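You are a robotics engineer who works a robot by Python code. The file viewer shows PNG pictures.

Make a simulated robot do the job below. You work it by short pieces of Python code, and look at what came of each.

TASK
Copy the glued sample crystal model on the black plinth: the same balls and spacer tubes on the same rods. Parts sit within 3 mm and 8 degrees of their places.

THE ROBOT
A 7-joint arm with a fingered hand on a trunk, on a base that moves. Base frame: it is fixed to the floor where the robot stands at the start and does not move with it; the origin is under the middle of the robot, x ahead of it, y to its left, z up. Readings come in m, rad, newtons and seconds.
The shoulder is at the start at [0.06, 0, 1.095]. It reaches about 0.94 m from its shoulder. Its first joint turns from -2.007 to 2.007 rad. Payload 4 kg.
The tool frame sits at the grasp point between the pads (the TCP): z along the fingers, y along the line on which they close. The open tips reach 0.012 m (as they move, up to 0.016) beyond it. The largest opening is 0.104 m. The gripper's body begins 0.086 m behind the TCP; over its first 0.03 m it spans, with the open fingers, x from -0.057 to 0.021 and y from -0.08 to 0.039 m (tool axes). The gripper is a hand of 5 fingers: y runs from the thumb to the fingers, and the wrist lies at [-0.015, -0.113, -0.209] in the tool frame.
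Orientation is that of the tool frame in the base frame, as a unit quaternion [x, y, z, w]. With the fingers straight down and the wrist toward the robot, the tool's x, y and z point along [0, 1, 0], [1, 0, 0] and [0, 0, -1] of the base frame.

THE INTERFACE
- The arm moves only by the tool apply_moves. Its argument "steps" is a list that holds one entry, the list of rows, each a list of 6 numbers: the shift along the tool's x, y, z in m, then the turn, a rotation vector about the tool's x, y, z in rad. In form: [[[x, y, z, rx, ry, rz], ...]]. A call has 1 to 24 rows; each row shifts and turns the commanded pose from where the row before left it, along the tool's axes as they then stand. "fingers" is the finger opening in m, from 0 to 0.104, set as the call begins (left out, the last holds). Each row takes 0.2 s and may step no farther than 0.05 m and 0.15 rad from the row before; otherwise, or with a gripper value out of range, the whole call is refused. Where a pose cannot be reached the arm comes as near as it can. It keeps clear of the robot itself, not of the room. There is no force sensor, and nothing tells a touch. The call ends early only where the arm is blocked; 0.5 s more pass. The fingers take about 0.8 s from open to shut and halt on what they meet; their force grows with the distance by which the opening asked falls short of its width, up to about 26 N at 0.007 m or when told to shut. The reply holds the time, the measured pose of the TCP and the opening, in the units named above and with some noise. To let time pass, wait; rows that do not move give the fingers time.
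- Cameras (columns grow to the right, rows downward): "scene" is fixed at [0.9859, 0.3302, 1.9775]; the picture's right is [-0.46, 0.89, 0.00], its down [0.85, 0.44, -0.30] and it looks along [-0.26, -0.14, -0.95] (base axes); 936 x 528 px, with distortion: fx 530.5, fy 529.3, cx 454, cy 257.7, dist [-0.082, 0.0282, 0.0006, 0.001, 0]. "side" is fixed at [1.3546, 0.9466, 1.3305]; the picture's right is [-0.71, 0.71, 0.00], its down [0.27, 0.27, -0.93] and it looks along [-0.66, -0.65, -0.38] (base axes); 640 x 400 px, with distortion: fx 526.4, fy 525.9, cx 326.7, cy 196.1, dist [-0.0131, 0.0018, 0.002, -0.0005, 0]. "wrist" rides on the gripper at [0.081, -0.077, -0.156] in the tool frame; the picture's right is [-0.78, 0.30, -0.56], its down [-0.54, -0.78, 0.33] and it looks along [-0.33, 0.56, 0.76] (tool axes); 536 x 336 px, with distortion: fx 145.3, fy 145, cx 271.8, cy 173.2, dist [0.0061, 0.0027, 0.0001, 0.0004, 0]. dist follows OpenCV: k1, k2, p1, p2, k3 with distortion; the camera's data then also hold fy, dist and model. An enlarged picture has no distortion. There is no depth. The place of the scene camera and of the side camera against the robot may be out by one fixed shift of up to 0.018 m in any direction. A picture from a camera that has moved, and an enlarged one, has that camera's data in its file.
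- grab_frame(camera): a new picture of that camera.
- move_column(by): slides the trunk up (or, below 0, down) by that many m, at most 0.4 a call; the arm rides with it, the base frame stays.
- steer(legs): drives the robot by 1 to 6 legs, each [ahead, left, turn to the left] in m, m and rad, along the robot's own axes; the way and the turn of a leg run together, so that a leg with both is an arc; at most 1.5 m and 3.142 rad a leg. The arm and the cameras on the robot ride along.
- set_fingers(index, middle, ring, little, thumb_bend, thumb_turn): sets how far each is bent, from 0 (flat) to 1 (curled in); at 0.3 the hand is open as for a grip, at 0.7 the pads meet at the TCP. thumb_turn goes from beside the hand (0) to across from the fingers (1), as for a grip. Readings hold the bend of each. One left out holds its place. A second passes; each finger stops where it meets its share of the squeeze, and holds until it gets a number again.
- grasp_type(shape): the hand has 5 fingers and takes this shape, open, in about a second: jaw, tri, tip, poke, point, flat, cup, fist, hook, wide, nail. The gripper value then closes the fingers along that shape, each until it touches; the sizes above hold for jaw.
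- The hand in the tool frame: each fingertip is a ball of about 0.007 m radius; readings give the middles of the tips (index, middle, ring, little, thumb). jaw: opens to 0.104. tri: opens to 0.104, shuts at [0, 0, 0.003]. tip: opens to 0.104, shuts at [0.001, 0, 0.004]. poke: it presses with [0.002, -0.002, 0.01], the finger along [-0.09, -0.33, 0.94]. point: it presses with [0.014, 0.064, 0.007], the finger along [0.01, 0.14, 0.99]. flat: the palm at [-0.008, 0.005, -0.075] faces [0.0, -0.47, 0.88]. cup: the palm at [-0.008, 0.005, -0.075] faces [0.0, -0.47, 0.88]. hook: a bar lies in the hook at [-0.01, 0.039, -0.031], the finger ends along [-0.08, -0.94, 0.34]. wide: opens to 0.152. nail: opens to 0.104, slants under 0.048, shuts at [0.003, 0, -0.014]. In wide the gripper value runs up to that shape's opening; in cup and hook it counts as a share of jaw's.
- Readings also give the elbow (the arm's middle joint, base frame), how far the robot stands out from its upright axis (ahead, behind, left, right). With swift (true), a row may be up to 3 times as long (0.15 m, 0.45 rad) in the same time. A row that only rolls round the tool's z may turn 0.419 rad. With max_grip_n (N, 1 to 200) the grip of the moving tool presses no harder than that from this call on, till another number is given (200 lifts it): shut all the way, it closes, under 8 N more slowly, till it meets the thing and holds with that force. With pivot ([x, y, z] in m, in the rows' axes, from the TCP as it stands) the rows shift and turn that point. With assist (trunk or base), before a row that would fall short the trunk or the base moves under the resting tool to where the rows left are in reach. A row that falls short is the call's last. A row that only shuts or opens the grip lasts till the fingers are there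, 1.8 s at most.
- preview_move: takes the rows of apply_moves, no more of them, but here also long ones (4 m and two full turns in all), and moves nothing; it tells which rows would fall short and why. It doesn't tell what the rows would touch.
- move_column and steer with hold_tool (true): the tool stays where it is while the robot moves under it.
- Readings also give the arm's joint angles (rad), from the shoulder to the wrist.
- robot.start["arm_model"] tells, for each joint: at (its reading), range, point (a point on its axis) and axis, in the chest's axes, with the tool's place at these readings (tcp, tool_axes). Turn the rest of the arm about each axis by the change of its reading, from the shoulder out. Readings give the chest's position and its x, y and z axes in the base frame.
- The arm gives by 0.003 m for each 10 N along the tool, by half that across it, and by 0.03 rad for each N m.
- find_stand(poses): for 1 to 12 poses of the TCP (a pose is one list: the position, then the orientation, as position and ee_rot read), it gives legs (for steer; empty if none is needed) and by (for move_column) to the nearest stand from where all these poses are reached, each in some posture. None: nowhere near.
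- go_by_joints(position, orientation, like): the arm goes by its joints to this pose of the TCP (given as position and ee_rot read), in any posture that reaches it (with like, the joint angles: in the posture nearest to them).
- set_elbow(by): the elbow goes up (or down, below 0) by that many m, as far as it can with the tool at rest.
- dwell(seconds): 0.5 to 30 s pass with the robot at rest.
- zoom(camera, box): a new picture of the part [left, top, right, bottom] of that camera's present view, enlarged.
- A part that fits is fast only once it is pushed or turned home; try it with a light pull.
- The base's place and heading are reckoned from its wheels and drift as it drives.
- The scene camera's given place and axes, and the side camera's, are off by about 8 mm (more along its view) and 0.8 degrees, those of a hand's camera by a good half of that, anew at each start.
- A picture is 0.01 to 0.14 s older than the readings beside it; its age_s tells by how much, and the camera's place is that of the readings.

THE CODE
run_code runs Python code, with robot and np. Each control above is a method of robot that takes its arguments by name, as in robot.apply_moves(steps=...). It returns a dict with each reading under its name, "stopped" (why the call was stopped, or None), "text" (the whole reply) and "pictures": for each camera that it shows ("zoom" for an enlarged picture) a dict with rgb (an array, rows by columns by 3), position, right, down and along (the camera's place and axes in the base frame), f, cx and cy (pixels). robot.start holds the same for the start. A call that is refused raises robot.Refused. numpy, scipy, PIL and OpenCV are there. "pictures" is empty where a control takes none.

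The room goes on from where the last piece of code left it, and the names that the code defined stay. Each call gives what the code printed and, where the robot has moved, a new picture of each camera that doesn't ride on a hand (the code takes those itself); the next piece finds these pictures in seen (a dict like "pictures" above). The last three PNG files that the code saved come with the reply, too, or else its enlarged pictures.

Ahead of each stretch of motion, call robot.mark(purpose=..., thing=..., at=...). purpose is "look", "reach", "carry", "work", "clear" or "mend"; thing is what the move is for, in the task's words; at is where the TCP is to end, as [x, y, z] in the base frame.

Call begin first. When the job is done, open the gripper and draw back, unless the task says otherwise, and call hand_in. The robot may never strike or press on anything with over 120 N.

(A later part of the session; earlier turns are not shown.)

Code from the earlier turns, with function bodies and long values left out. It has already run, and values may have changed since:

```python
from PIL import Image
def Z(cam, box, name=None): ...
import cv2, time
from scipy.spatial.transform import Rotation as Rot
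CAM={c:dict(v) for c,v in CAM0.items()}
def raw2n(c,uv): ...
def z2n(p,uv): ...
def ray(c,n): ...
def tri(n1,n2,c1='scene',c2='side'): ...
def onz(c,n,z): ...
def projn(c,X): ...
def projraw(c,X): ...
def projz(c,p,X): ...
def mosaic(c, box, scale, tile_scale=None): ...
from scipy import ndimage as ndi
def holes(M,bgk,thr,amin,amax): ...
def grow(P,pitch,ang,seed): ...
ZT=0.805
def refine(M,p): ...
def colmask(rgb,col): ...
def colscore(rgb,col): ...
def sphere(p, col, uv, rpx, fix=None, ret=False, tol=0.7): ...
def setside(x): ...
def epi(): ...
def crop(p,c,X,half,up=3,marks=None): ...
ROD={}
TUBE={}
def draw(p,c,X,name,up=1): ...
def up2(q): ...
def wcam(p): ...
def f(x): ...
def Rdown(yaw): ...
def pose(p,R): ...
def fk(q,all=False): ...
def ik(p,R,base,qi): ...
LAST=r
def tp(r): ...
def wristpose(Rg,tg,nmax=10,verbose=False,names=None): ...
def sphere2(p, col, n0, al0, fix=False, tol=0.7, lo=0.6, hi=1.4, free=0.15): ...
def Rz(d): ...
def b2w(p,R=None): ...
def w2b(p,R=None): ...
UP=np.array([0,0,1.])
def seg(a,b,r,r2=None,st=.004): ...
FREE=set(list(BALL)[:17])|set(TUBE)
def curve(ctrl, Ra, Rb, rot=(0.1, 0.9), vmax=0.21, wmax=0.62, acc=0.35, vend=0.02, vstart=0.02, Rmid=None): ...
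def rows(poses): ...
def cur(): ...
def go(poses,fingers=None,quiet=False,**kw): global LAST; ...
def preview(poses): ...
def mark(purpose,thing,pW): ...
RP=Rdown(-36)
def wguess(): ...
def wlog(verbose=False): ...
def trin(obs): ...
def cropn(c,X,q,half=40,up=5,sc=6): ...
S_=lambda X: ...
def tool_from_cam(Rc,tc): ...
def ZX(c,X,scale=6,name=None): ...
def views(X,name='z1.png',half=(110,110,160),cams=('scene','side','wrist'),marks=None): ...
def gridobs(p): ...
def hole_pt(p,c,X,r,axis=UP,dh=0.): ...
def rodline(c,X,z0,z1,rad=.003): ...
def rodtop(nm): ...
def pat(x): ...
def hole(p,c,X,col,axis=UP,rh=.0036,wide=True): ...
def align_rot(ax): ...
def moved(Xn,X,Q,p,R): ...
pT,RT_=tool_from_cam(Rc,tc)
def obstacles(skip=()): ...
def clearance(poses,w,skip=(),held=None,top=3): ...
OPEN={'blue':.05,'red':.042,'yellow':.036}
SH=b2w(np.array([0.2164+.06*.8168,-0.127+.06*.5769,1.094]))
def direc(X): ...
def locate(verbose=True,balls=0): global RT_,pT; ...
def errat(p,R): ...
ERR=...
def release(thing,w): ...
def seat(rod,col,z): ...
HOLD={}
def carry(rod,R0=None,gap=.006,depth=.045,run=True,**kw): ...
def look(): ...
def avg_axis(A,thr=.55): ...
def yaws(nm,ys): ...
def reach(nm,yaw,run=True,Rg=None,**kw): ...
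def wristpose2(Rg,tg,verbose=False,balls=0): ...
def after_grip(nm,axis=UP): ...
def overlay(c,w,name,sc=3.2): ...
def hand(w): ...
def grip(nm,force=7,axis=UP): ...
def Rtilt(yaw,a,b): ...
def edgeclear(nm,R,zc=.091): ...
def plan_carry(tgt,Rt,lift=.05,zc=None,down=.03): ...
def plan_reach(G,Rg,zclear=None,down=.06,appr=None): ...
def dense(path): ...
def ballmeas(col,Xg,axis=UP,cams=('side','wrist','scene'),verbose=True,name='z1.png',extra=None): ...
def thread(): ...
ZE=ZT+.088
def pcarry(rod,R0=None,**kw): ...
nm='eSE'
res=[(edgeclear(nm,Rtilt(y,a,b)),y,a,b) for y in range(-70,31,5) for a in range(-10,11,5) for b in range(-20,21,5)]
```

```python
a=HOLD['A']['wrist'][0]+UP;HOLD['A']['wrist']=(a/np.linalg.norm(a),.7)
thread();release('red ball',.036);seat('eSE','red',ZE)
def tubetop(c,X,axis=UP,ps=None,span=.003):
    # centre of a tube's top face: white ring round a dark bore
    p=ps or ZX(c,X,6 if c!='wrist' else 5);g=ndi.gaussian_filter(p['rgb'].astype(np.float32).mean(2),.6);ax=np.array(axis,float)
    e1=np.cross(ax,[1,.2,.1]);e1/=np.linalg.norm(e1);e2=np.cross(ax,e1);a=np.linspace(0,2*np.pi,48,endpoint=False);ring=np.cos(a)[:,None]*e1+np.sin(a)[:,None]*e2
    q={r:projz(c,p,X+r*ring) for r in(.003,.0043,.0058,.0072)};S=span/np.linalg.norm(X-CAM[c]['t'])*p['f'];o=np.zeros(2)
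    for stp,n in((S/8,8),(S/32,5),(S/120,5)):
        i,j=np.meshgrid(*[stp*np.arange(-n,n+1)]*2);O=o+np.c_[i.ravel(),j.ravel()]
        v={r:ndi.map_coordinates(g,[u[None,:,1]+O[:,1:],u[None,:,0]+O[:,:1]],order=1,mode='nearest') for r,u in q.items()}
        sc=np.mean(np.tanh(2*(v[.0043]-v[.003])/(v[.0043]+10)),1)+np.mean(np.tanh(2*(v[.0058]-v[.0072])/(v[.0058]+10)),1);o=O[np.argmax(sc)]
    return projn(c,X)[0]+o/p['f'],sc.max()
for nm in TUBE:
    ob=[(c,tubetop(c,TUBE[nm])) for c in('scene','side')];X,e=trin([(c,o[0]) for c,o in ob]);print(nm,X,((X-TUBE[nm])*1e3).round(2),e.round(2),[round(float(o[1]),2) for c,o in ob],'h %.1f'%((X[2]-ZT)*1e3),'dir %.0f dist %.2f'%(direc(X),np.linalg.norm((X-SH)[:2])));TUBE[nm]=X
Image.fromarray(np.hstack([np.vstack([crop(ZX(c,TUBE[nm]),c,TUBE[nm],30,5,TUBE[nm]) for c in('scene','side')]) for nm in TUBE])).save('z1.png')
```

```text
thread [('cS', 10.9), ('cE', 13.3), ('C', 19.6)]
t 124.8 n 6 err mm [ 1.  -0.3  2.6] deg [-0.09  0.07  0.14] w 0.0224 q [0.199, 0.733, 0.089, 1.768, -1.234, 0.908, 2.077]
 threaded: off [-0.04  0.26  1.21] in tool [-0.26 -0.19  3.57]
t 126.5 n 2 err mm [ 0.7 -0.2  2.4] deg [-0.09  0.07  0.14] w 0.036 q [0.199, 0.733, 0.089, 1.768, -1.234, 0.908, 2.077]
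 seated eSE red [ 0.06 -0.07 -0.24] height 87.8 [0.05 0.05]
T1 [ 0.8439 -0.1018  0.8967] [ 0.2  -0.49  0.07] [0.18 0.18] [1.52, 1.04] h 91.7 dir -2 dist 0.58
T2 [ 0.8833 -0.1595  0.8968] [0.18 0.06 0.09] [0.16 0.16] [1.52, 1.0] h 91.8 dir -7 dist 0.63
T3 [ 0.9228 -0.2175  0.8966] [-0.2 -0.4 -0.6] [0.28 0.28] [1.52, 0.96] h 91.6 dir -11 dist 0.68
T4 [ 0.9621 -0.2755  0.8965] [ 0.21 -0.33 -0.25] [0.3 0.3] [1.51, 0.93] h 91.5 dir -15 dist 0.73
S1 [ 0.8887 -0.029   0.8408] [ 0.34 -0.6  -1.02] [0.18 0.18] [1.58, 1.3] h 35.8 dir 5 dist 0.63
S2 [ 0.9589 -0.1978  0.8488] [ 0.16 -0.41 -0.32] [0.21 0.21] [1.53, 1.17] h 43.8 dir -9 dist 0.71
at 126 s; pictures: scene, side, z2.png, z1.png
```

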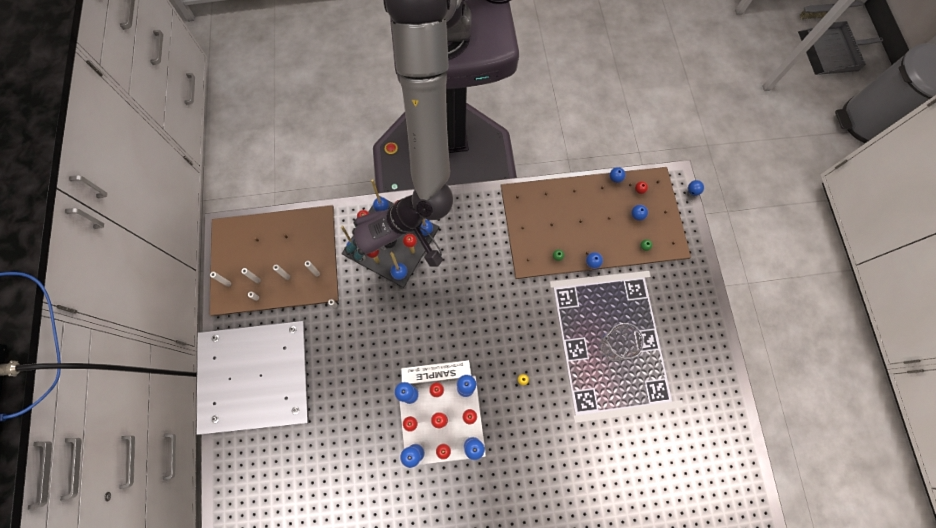

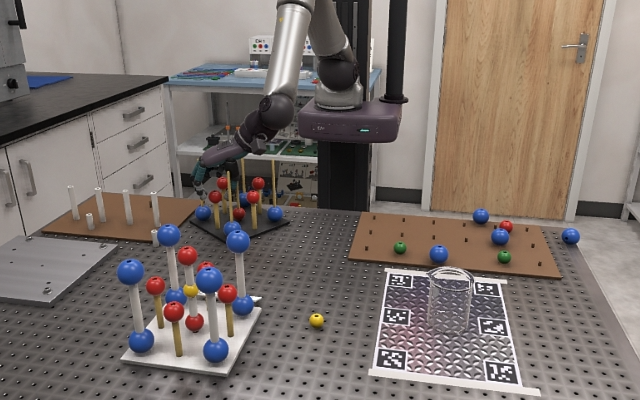

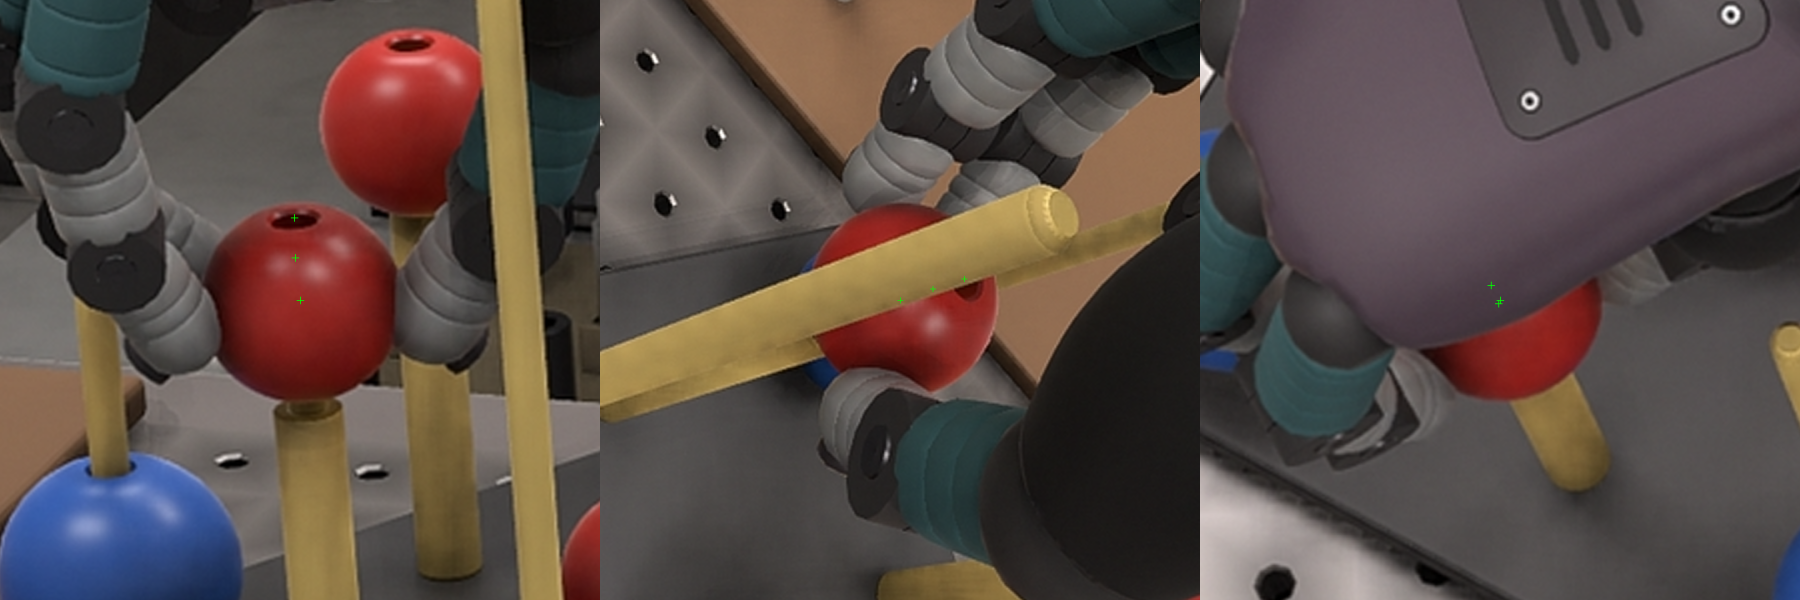

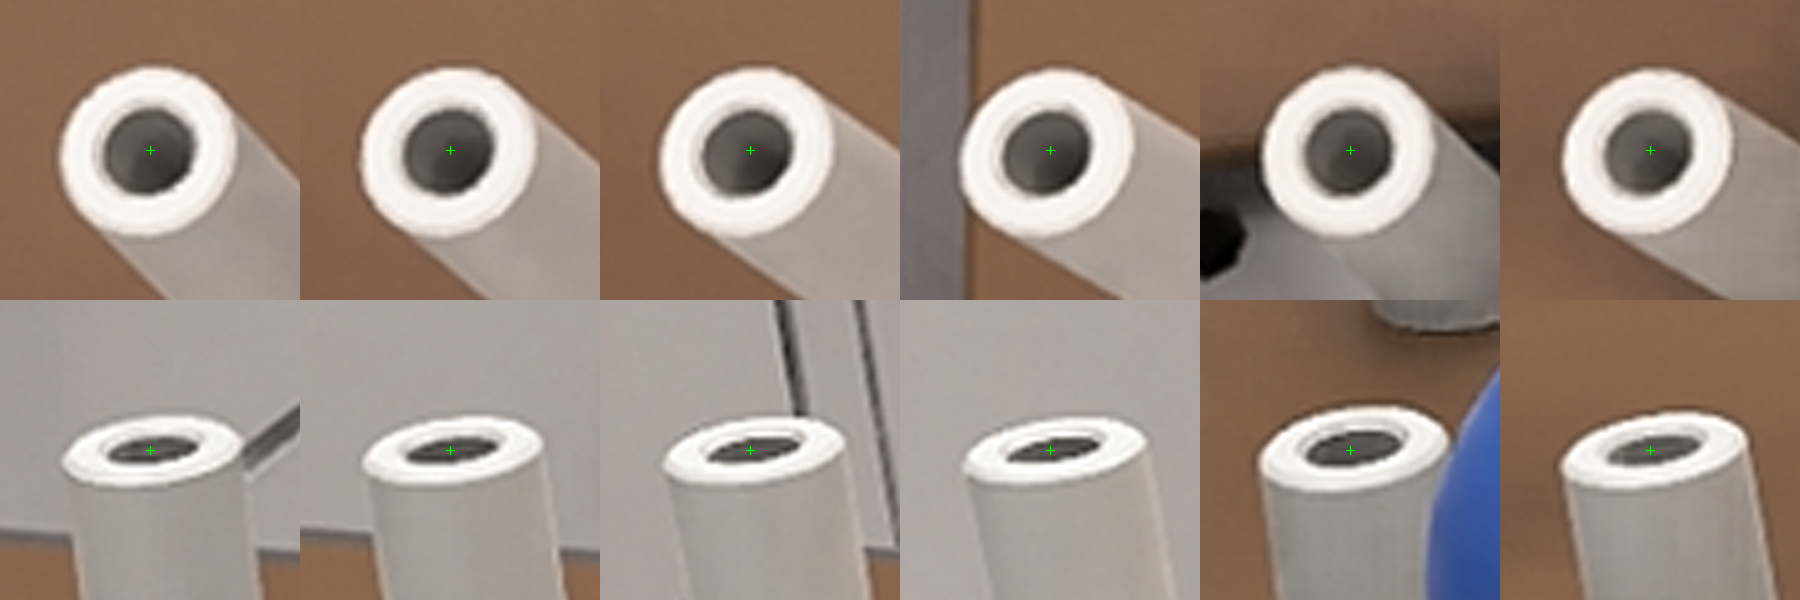

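```python
TL={nm:(.0837 if nm[0]=='T' else .0356) for nm in TUBE};RTU=.0065
def tube_outline(c,T,ax,L):
    # points (3D) and outward offsets of the silhouette: two side lines, far top arc, near bottom arc
    v=CAM[c]['t']-(T-ax*L/2);w=v-ax*(v@ax);dist=np.linalg.norm(w);w/=dist;s=np.cross(ax,w);al=np.arcsin(RTU/dist)
    P=[];N=[];h=np.arange(.002,L-.001,.0012)
    for sg in(1,-1):
        n=sg*s*np.cos(al)+w*np.sin(al);P.append(T-h[:,None]*ax+RTU*n);N.append(np.tile(n,(len(h),1)))
    a=np.linspace(-1.25,1.25,16);n=np.cos(a)[:,None]*w+np.sin(a)[:,None]*s;sg=1 if v@ax>0 else -1
    P+=[T-ax*(L-.0002)+sg*(RTU-.0002)*n,T-.0002*ax-sg*(RTU-.0002)*n];N+=[sg*n-ax*np.cos(a)[:,None]*.7,-sg*n+ax*np.cos(a)[:,None]*.7]
    return np.vstack(P),np.vstack(N)
def tubemeas(Tg,axg,L,name='z1.png',extra=None,rng=6,usetop=True,cams=('side','wrist','scene')):
    mid=Tg-axg*L/2;ps={c:ZX(c,mid,{'side':6 if L<.05 else 5.5,'scene':6,'wrist':5}[c]) for c in cams}
    tops=[(c,tubetop(c,Tg,axg,ps[c],.004)) for c in cams] if usetop else []
    good=[(c,o[0]) for c,o in tops if o[1]>.72]
    T=Tg.copy()
    if len(good)>1: T,e=trin(good)
    IM={c:ndi.gaussian_filter(ps[c]['rgb'].astype(np.float32),(.6,.6,0)) for c in cams}
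    def escore(T,ax,d):
        tot=0
        for c in cams:
            P,N=tube_outline(c,T,ax,L);a=projz(c,ps[c],P);n=projz(c,ps[c],P+N*1e-3)-a;n/=np.linalg.norm(n,axis=1)[:,None]
            v=[np.stack([ndi.map_coordinates(IM[c][...,i],[q[:,1],q[:,0]],order=1,mode='nearest') for i in range(3)],1) for q in(a-d*n,a+d*n)]
            grey=np.exp(-((v[0].max(1)-v[0].min(1))/(v[0].mean(1)+10)/.3)**2)
            tot+=np.mean(np.tanh(np.linalg.norm(v[0]-v[1],axis=1)/70)*grey)
        return tot
    e1=np.cross(axg,[1,.2,.1]);e1/=np.linalg.norm(e1);e2=np.cross(axg,e1)
    mk=lambda u:(axg+u[0]*e1+u[1]*e2)/np.linalg.norm(axg+u[0]*e1+u[1]*e2)
    g=np.radians(np.arange(-rng,rng+.1,.5 if L>.05 else 1));u=max(((a,b) for a in g for b in g),key=lambda u:escore(T,mk(u),1.6))
    from scipy.optimize import minimize
    def cost(x):
        Tn=T+x[:3]*1e-3;pen=sum(np.sum(((projn(c,Tn)[0]-n)*np.linalg.norm(Tn-CAM[c]['t'])*1e3)**2) for c,n in good)
        return -escore(Tn,mk(np.array(u)+x[3:]*1e-3/L),.9)+.15*pen+.01*x[:3]@x[:3]
    s=minimize(cost,np.zeros(5),method='Nelder-Mead',options=dict(initial_simplex=np.vstack([np.zeros(5),.35*np.eye(5)]),xatol=.02,fatol=1e-4))
    T=T+s.x[:3]*1e-3;ax=mk(np.array(u)+s.x[3:]*1e-3/L)
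    print(' tube top',T,'tilt',np.degrees(ax[:2]).round(2),'score %.2f'%escore(T,ax,.9),[(c,round(float(o[1]),2)) for c,o in tops])
    if name:
        ims=[]
        for c in cams:
            half=int(min(165,max(80,np.abs(projz(c,ps[c],[T,T-ax*L])-projz(c,ps[c],mid)).max()+50)))
            im=crop(ps[c],c,mid,half,4,extra);P,_=tube_outline(c,T,ax,L)
            for q in (projz(c,ps[c],P)-projz(c,ps[c],mid)+half)*4: cv2.circle(im,(int(round(q[0])),int(round(q[1]))),2,(0,255,0),-1)
            ims.append(cv2.resize(im,(640,640),interpolation=cv2.INTER_AREA))
        Image.fromarray(np.hstack(ims)).save(name)
    return T,ax
GT=np.array([0,.0008,.0038]);OPEN['tube']=.028
def tgrasp(nm): return TUBE[nm]-[0,0,.011 if nm[0]=='S' else .014]
for nm in TUBE:
    o=[]
    for y in range(-70,41,10):
        R=Rdown(y);c=[x for x in clearance([(tgrasp(nm)-R@GT+[0,0,z],R) for z in(0,.03,.06)],.028,skip=[nm]) if x[0]!='table'][0];o.append('%d:%s %.0f'%(y,*c))
    print(nm,o)
```

```text
T1 ['-70:T2 23', '-60:T2 18', '-50:T2 15', '-40:T2 14', '-30:T2 17', '-20:T2 21', '-10:T2 20', '0:T2 21', '10:T2 24', '20:T2 25', '30:T2 27', '40:T2 28']
T2 ['-70:T3 23', '-60:T3 18', '-50:T3 15', '-40:T3 15', '-30:T3 17', '-20:T3 21', '-10:T3 20', '0:T3 21', '10:T3 24', '20:T3 25', '30:T3 27', '40:T3 28']
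T3 ['-70:T4 23', '-60:T4 18', '-50:T4 15', '-40:T4 14', '-30:T4 17', '-20:T4 21', '-10:T4 20', '0:T4 21', '10:T4 24', '20:T4 25', '30:T4 27', '40:S2 28']
T4 ['-70:T3 24', '-60:T3 22', '-50:T3 22', '-40:T3 24', '-30:T3 27', '-20:T3 32', '-10:T3 37', '0:T3 42', '10:T3 47', '20:T3 52', '30:T3 52', '40:T3 48']
S1 ['-70:T1 20', '-60:T1 17', '-50:T1 18', '-40:T1 22', '-30:T1 27', '-20:cS 28', '-10:cS 20', '0:cS 17', '10:cS 20', '20:cE 26', '30:T1 34', '40:cS 16']
S2 ['-70:T3 -12', '-60:T3 -15', '-50:T3 -12', '-40:T3 -6', '-30:T3 0', '-20:T3 7', '-10:T3 8', '0:T3 2', '10:T3 -4', '20:T3 -11', '30:T3 -17', '40:T3 -13']
at 126 s; pictures: none, as the robot has not moved
```

```python
def treach(nm,yaw,run=True,**kw):
    Rg=Rdown(yaw);G=tgrasp(nm)-Rg@GT;path=plan_reach(G,Rg,**kw)
    cl=clearance(dense(path),OPEN['tube'],top=4,skip=kw.get('skip',()));print('reach',nm,len(path),cl)
    if not run: return path
    assert cl[0][1]>1.5
    t=robot.preview_move(steps=[rows(path)[0][:24]])['text'];assert t.startswith('every row'),t
    mark('reach','spacer tube',G);go(path,fingers=OPEN['tube']);locate()
    print(' grasp point in tool',((tgrasp(nm)-pT)@RT_*1e3).round(2))
    return tubemeas(TUBE[nm],UP,TL[nm],name='z3.png',rng=3)
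pth=treach('S1',-28,run=False)
print(clearance(dense(pth),.036,top=4),clearance(dense(pth),.028,top=4,skip=['eSE']))
```

```text
reach S1 12 [('eSE', -1.5), ('S1', 7.5), ('cS', 10.9), ('cE', 14.4)]
[('eSE', 2.3), ('cS', 10.9), ('S1', 11.5), ('cE', 14.4)] [('S1', 7.5), ('cS', 10.9), ('cE', 14.4), ('table', 16.6)]
at 126 s; pictures: none, as the robot has not moved
```

```python
def treach(nm,yaw,w=None,run=True,**kw):
    w=w or OPEN['tube'];Rg=Rdown(yaw);G=tgrasp(nm)-Rg@GT;path=plan_reach(G,Rg,**kw)
    cl=clearance(dense(path),w,top=4);print('reach',nm,len(path),cl)
    if not run: return path
    assert cl[0][1]>1.5
    t=robot.preview_move(steps=[rows(path)[0][:24]])['text'];assert t.startswith('every row'),t
    mark('reach','spacer tube',G);go(path,fingers=None if abs(w-LAST['width'])<.003 else w);locate()
    print(' grasp point in tool',((tgrasp(nm)-pT)@RT_*1e3).round(2))
    return tubemeas(TUBE[nm],UP,TL[nm],name='z3.png',rng=3)
T,ax=treach('S1',-28,.036);print((T-TUBE['S1'])*1e3)
```

```text
reach S1 12 [('eSE', 2.3), ('cS', 10.9), ('S1', 11.5), ('cE', 14.4)]
t 129.4 n 12 err mm [ 2.  -0.8  2.5] deg [ 0.13  0.22 -0.12] w 0.036 q [0.476, 0.995, 0.091, 1.408, -1.194, 0.471, 1.66]
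 tool vs expected [ 0.28 -0.18 -1.18] [0.14 0.25 0.03]
 grasp point in tool [0.02 0.47 2.62]
 tube top [ 0.8887 -0.029   0.841 ] tilt [ 0.03 -0.16] score 1.59 [('side', 1.1), ('wrist', 1.41), ('scene', 1.4)]
[ 0.0014 -0.0145  0.2164]
at 129 s; pictures: scene, side, z3.png
```

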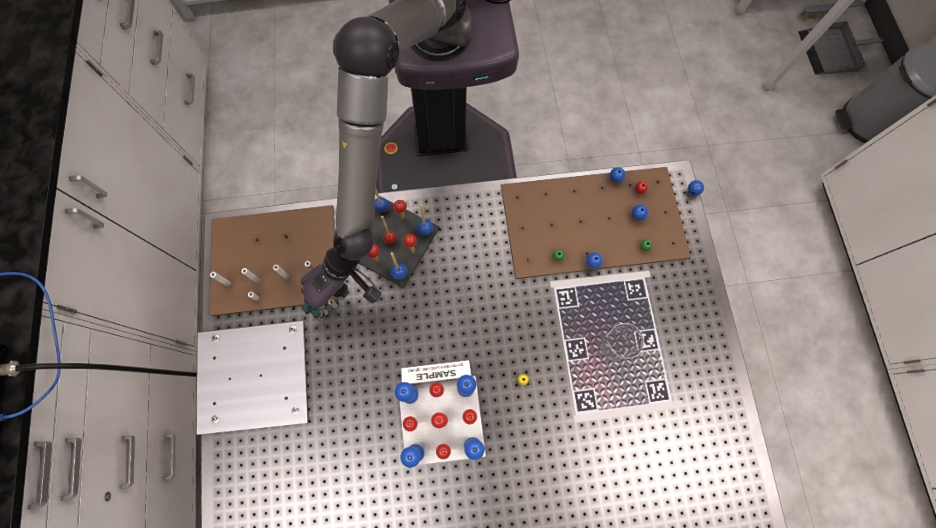

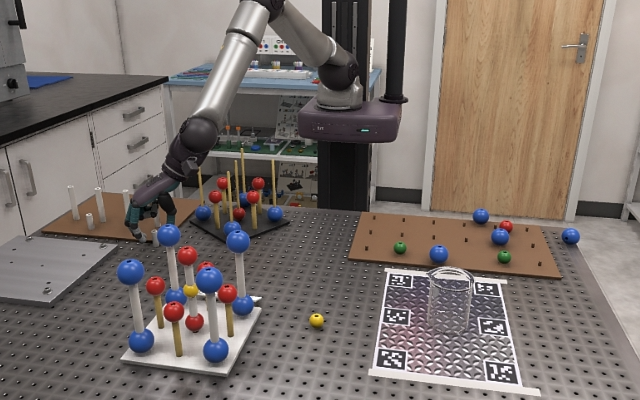

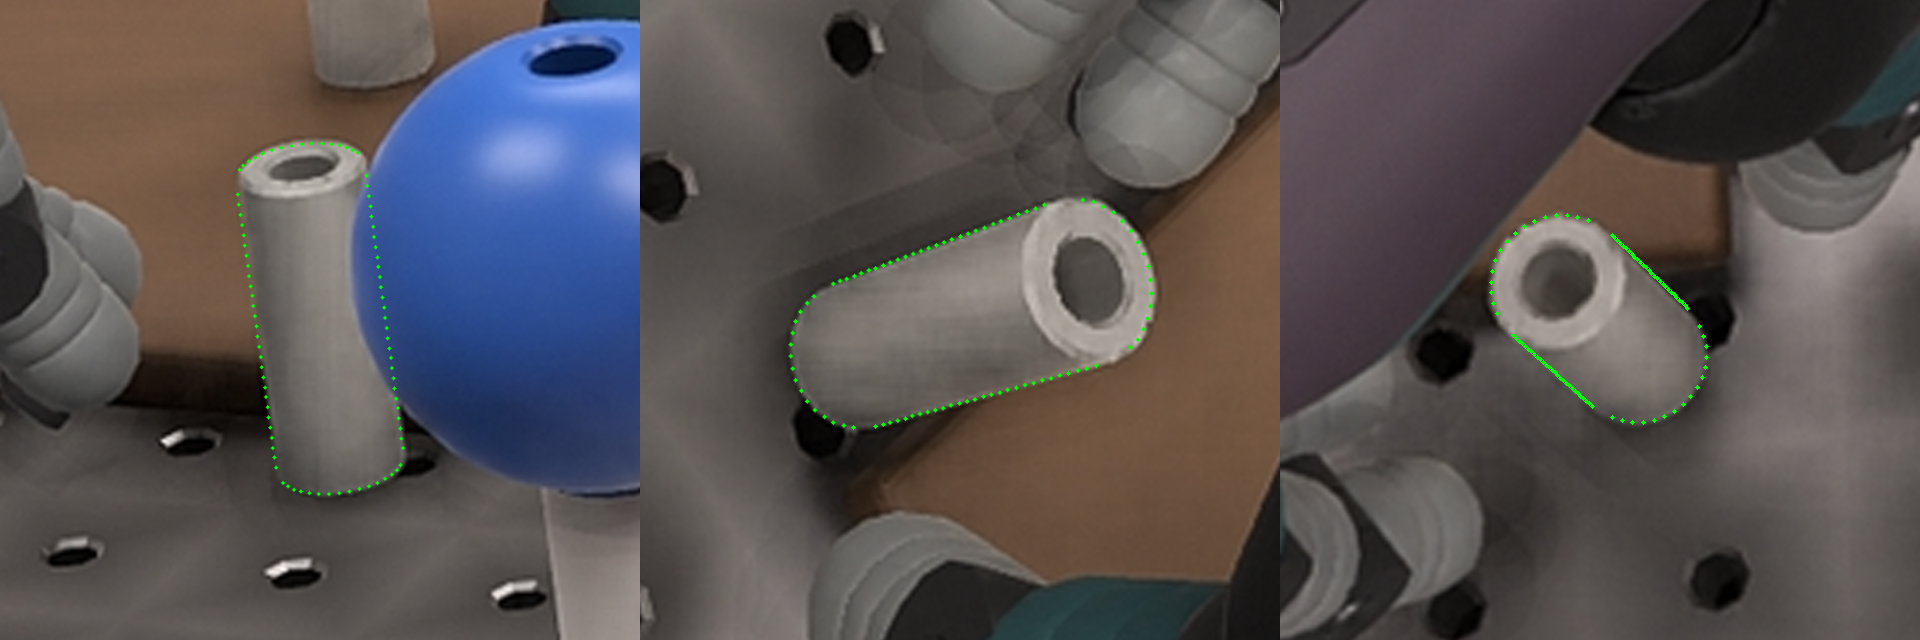

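```python
def tgrip(nm,force=6):
    p,R=cur();d=tgrasp(nm)-RT_@GT-pT;d[2]=0;q=p+d;assert np.linalg.norm(d)<.005
    mark('reach','spacer tube',q);r=go([(q,R)]*4,fingers=0.0,max_grip_n=force);print(' tips',r['fingertips'][:2],r['fingertips'][4])
    FREE.discard(nm);locate(False)
    T,ax=tubemeas(TUBE[nm],UP,TL[nm],rng=8);print(' moved',((T-TUBE[nm])*1e3).round(2),'top in tool',((T-pT)@RT_*1e3).round(2))
    HOLD.clear();HOLD.update(col='tube',L=TL[nm],top=(T-pT)@RT_,ax=R.T@ax)
tgrip('S1')
```

```text
t 131.8 n 4 err mm [ 1.1 -1.4  2.1] deg [ 0.13  0.22 -0.12] w 0.0006 q [0.475, 0.995, 0.089, 1.41, -1.194, 0.473, 1.662]
 tips [[0.0089, 0.0052, 0.0042], [-0.0094, 0.009, 0.0041]] [-0.0001, -0.012, 0.0036]
 tube top [ 0.8859 -0.0301  0.8414] tilt [-2.35 -2.77] score 1.13 [('side', 0.92), ('wrist', 1.23), ('scene', 1.23)]
 moved [-2.78 -1.19  0.57] top in tool [-2.85 -0.64 -8.64]
at 132 s; pictures: scene, side, z1.png
```

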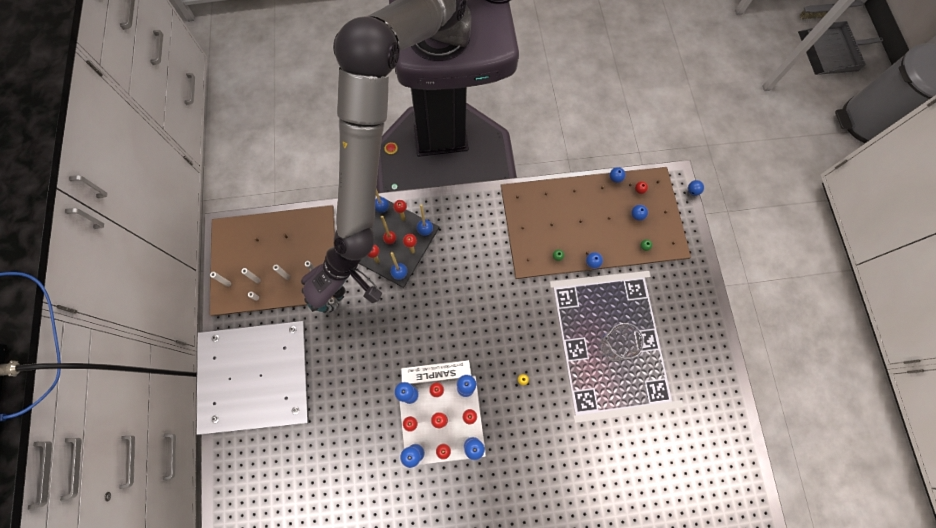

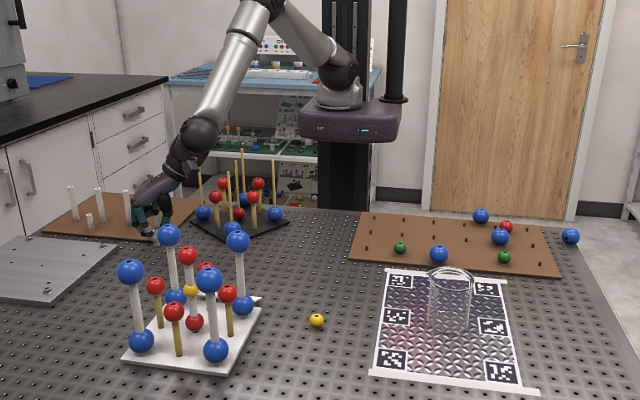

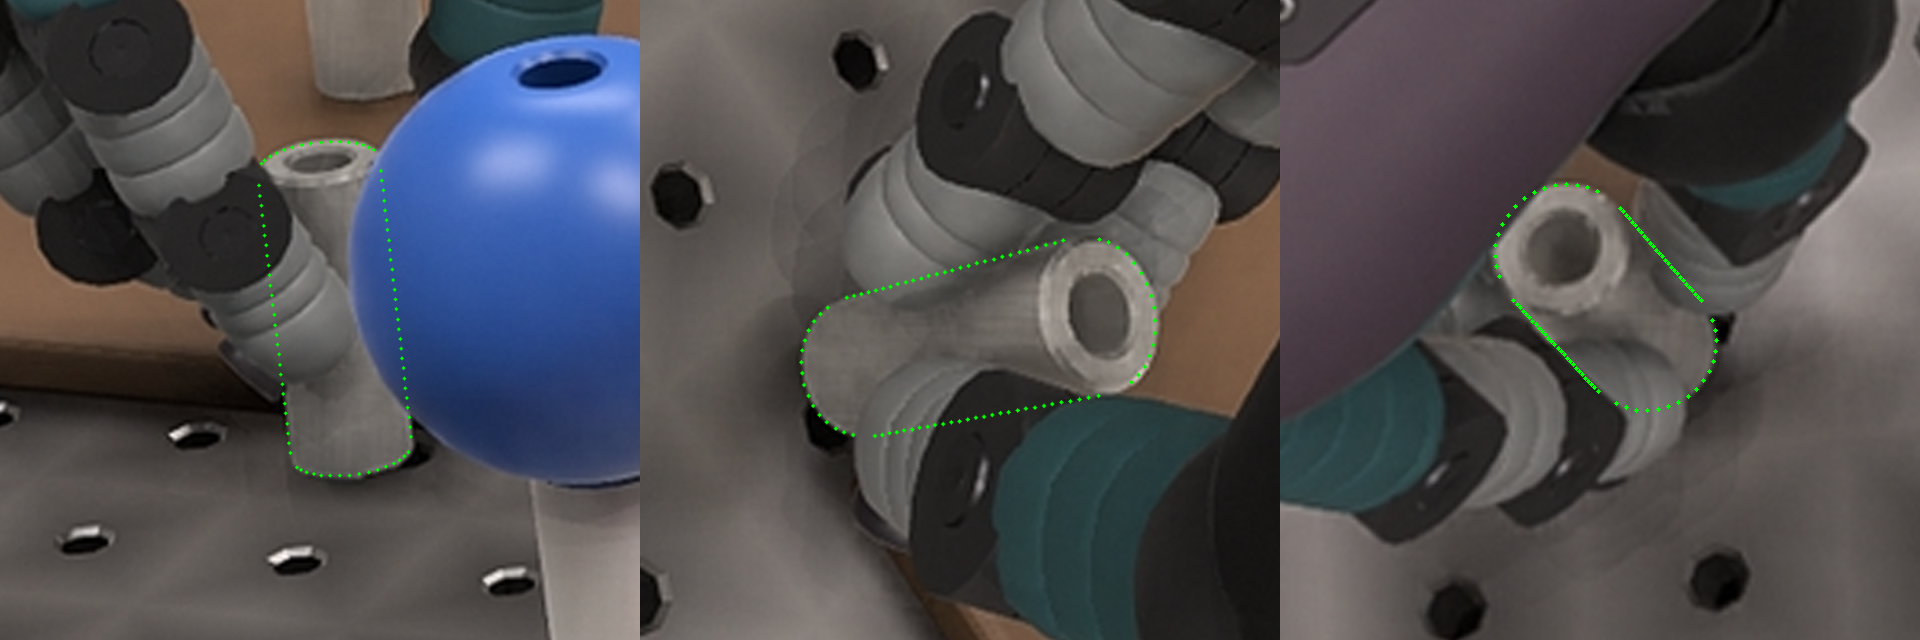

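```python
def tcarry(rod,R0=None,gap=.006,depth=.065,run=True,**kw):
    R0=RP if R0 is None else R0;Rt=align_rot(R0@HOLD['ax'])@R0;L=HOLD['L'];bot=HOLD['top']-HOLD['ax']*L
    tgt=ROD[rod]+[0,0,gap]-Rt@bot;path=plan_carry(tgt,Rt,**kw);hb=seg(HOLD['top']-HOLD['ax']*.0065,bot+HOLD['ax']*.0065,.0065)
    cl=clearance(dense(path)[3:],.004,held=hb,top=4);cl2=clearance([(tgt-[0,0,z],Rt) for z in np.linspace(0,gap+depth,4)],.036,skip=[rod]);print('carry',rod,len(path),cl,cl2)
    if not run: return path
    assert cl[0][1]>1.5 and cl2[0][1]>2
    t=robot.preview_move(steps=[rows(path)[0][:24]])['text'];assert t.startswith('every'),t
    mark('carry','spacer tube',tgt-[0,0,gap+depth]);go(path);HOLD.update(rod=rod,depth=depth);tlook()
def tlook(name='z1.png'):
    locate();rod=HOLD['rod'];R=cur()[1]
    T,ax=tubemeas(pT+RT_@HOLD['top'],R@HOLD['ax'],HOLD['L'],extra=[ROD[rod]],name=name,rng=5);B=T-ax*HOLD['L'];HOLD.update(T=T,B=B,axw=ax,top=(T-pT)@RT_,ax=R.T@ax)
    print(' bottom to rod',((B-ROD[rod])*1e3).round(2),'top in tool',((T-pT)@RT_*1e3).round(2))
tcarry('C',down=.035,zc=ROD['cS'][2]+.075)
```

```text
carry C 12 [('C', 3.0), ('T1', 29.1), ('table', 34.2), ('cS', 50.6)] [('cS', 18.8), ('eSE', 21.1), ('eSW', 29.7)]
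t 134.9 n 12 err mm [1.3 0.5 2. ] deg [-0.23  0.06  0.14] w 0.0024 q [0.396, 0.353, 0.276, 1.953, -0.99, 0.836, 1.738]
 tool vs expected [-0.    2.1   0.66] [-0.23  0.06  0.18]
 tube top [0.693  0.0114 1.0062] tilt [-0.65 -1.33] score 1.14 [('side', 1.03), ('wrist', 1.27), ('scene', 1.32)]
 bottom to rod [0.35 2.41 6.92] top in tool [-3.35 -0.39 -8.87]
at 135 s; pictures: scene, side, z1.png
```

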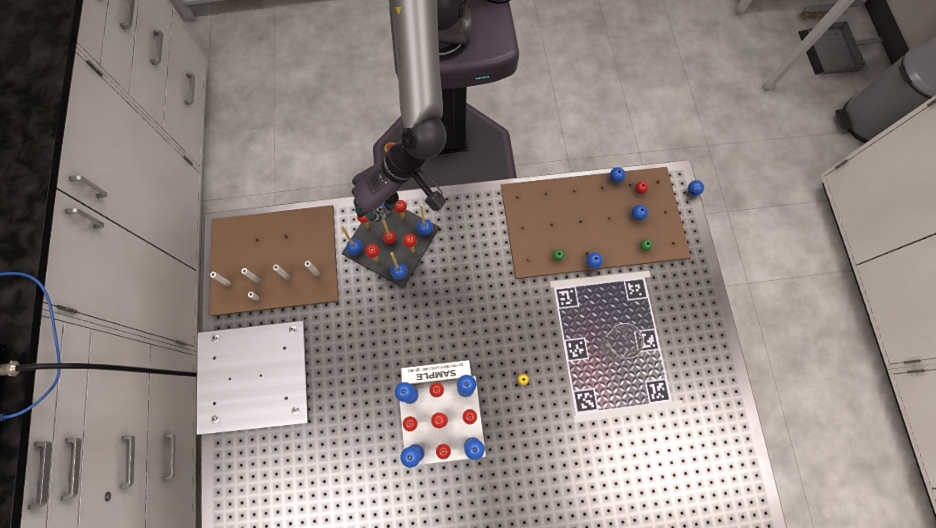

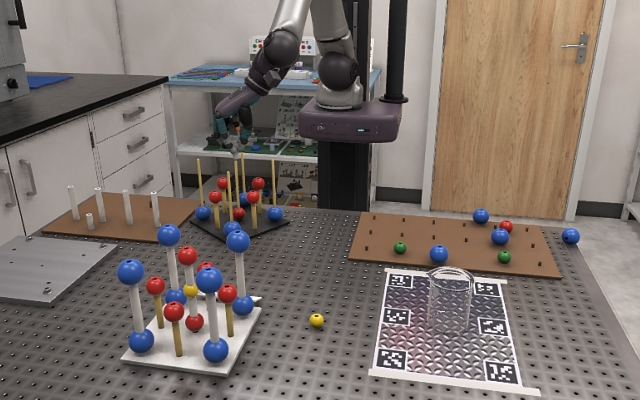

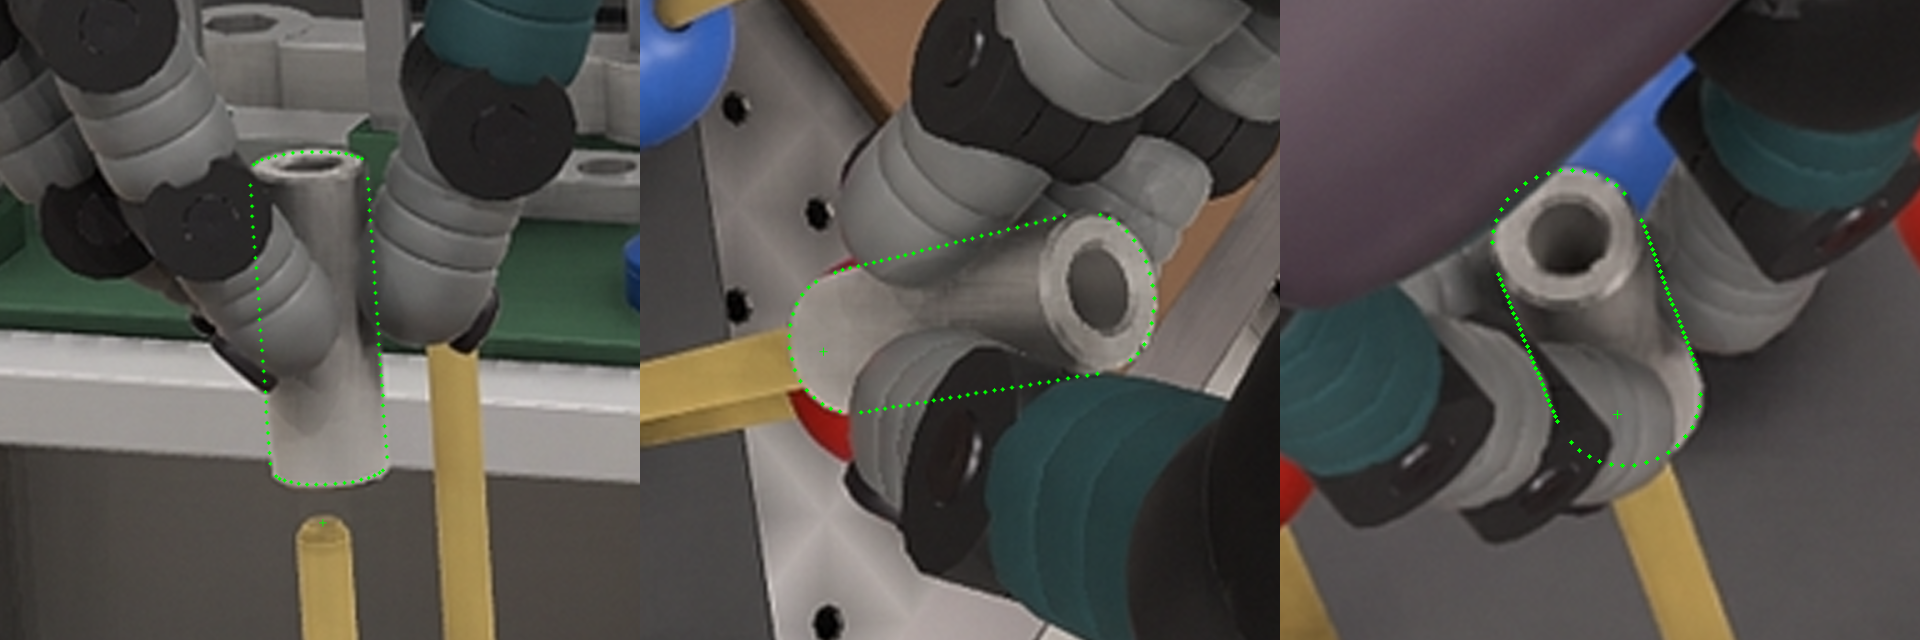

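```python
ERR.pop();tlook()
def tthread(split=False):
    rod=HOLD['rod'];B=HOLD['B'];Q=align_rot(HOLD['axw']);p,R=cur()
    assert np.linalg.norm((B-ROD[rod])[:2])<.006 and Rot.from_matrix(Q).magnitude()<.1
    h=B[2]-ROD[rod][2];z1=-HOLD['depth'];zs=[max(.002,h-.002),.0015] if h>.003 else []
    if not split:
        zs+=[-.002,-.008]
        n=max(1,int(np.ceil((zs[-1]-z1)/.012)));u=np.linspace(0,1,n+1)[1:];zs+=list(zs[-1]+(z1-zs[-1])*(.5*u+.5*np.sin(u*np.pi/2)))
    path=[moved(ROD[rod]+[0,0,z],B,Q,p,R) for z in zs]
    cl=clearance([(a+pT-p,b) for a,b in path[-2:]],.036,skip=[rod]);print(' thread',cl);assert cl[0][1]>2
    mark('carry','spacer tube',path[-1][0]);go(path);tlook('z2.png')
    if not split: assert np.linalg.norm(HOLD['B']-ROD[rod]-[0,0,z1])<.003
```

```text
tool vs expected [0.   2.12 0.67] [-0.23  0.06  0.18]
 tube top [0.693  0.0114 1.0062] tilt [-0.7  -1.35] score 1.14 [('side', 1.06), ('wrist', 1.28), ('scene', 1.34)]
 bottom to rod [0.38 2.42 6.93] top in tool [-3.36 -0.38 -8.86]
at 135 s; pictures: z1.png
```

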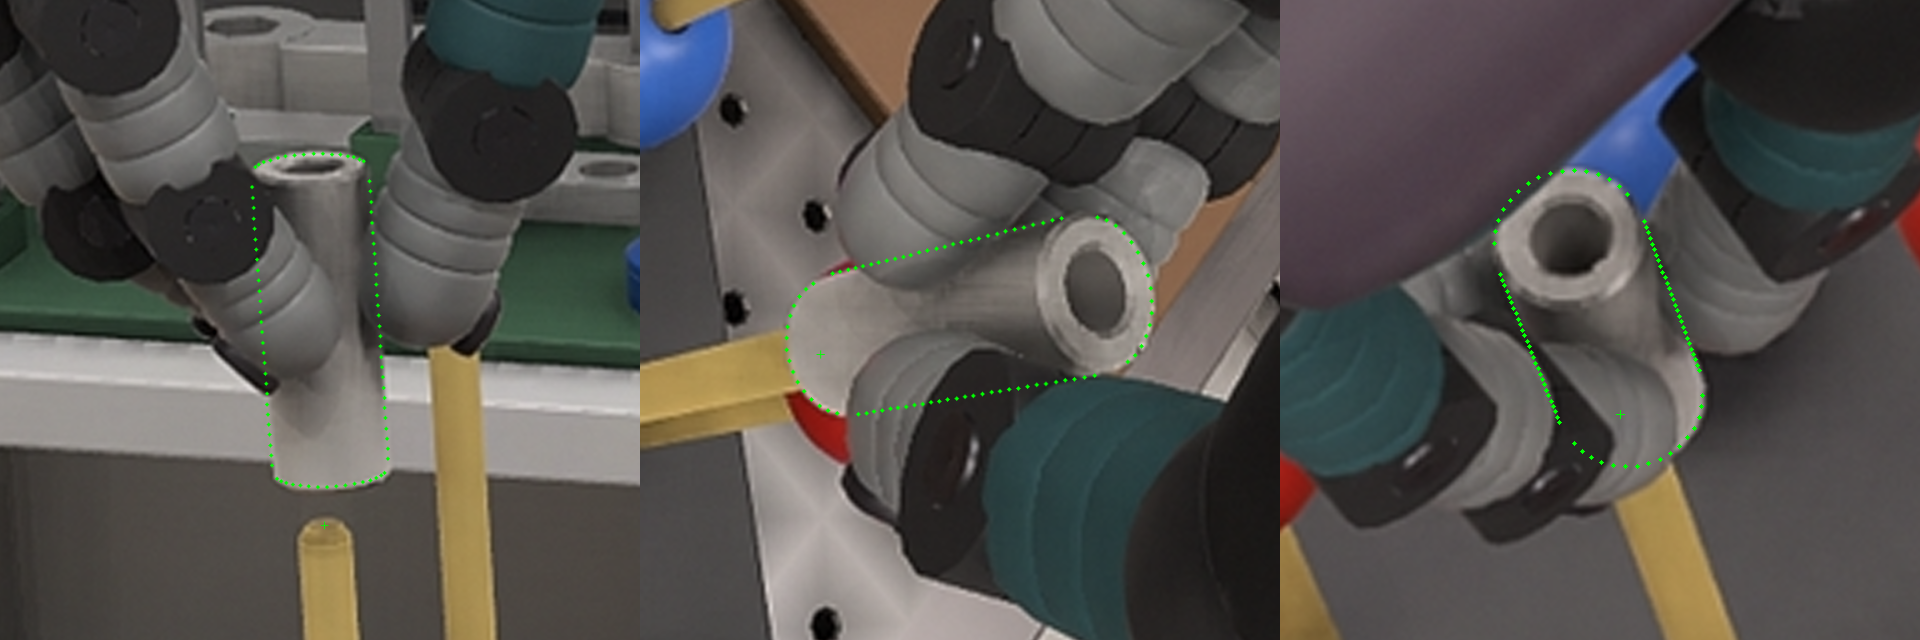

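```python
tthread(split=True)
if np.linalg.norm((HOLD['B']-ROD['C'])[:2])<.0013:
    Image.open('z2.png').save('z1.png');tthread()
```

```text
thread [('cS', 43.9), ('cN', 51.4), ('cE', 65.2)]
t 135.7 n 2 err mm [ 1.8 -0.7  0.5] deg [0.24 0.1  0.2 ] w 0.0024 q [0.391, 0.372, 0.271, 1.948, -1.0, 0.845, 1.738]
 tool vs expected [ 0.39  0.93 -0.27] [0.16 0.08 0.19]
 tube top [0.6935 0.0093 1.0002] tilt [ 0.16 -0.13] score 1.13 [('side', 1.11), ('wrist', 1.27), ('scene', 0.99)]
 bottom to rod [ 0.31 -0.45  0.9 ] top in tool [-3.26 -0.44 -8.97]
 thread [('cS', 19.5), ('eSE', 20.9), ('cN', 28.9)]
t 137.6 n 7 err mm [ 1.9 -0.9  2.7] deg [-0.14 -0.02  0.07] w 0.0012 q [0.347, 0.522, 0.23, 1.984, -1.187, 0.771, 1.976]
 tool vs expected [0.16 0.39 0.55] [-0.14  0.04  0.19]
 tube top [0.6931 0.0099 0.9351] tilt [0.46 0.46] score 0.88 [('side', 0.82), ('wrist', 0.82), ('scene', 0.67)]
 bottom to rod [ -0.22  -0.27 -64.2 ] top in tool [-2.9  -0.37 -8.89]
at 138 s; pictures: scene, side, z1.png, z2.png
```

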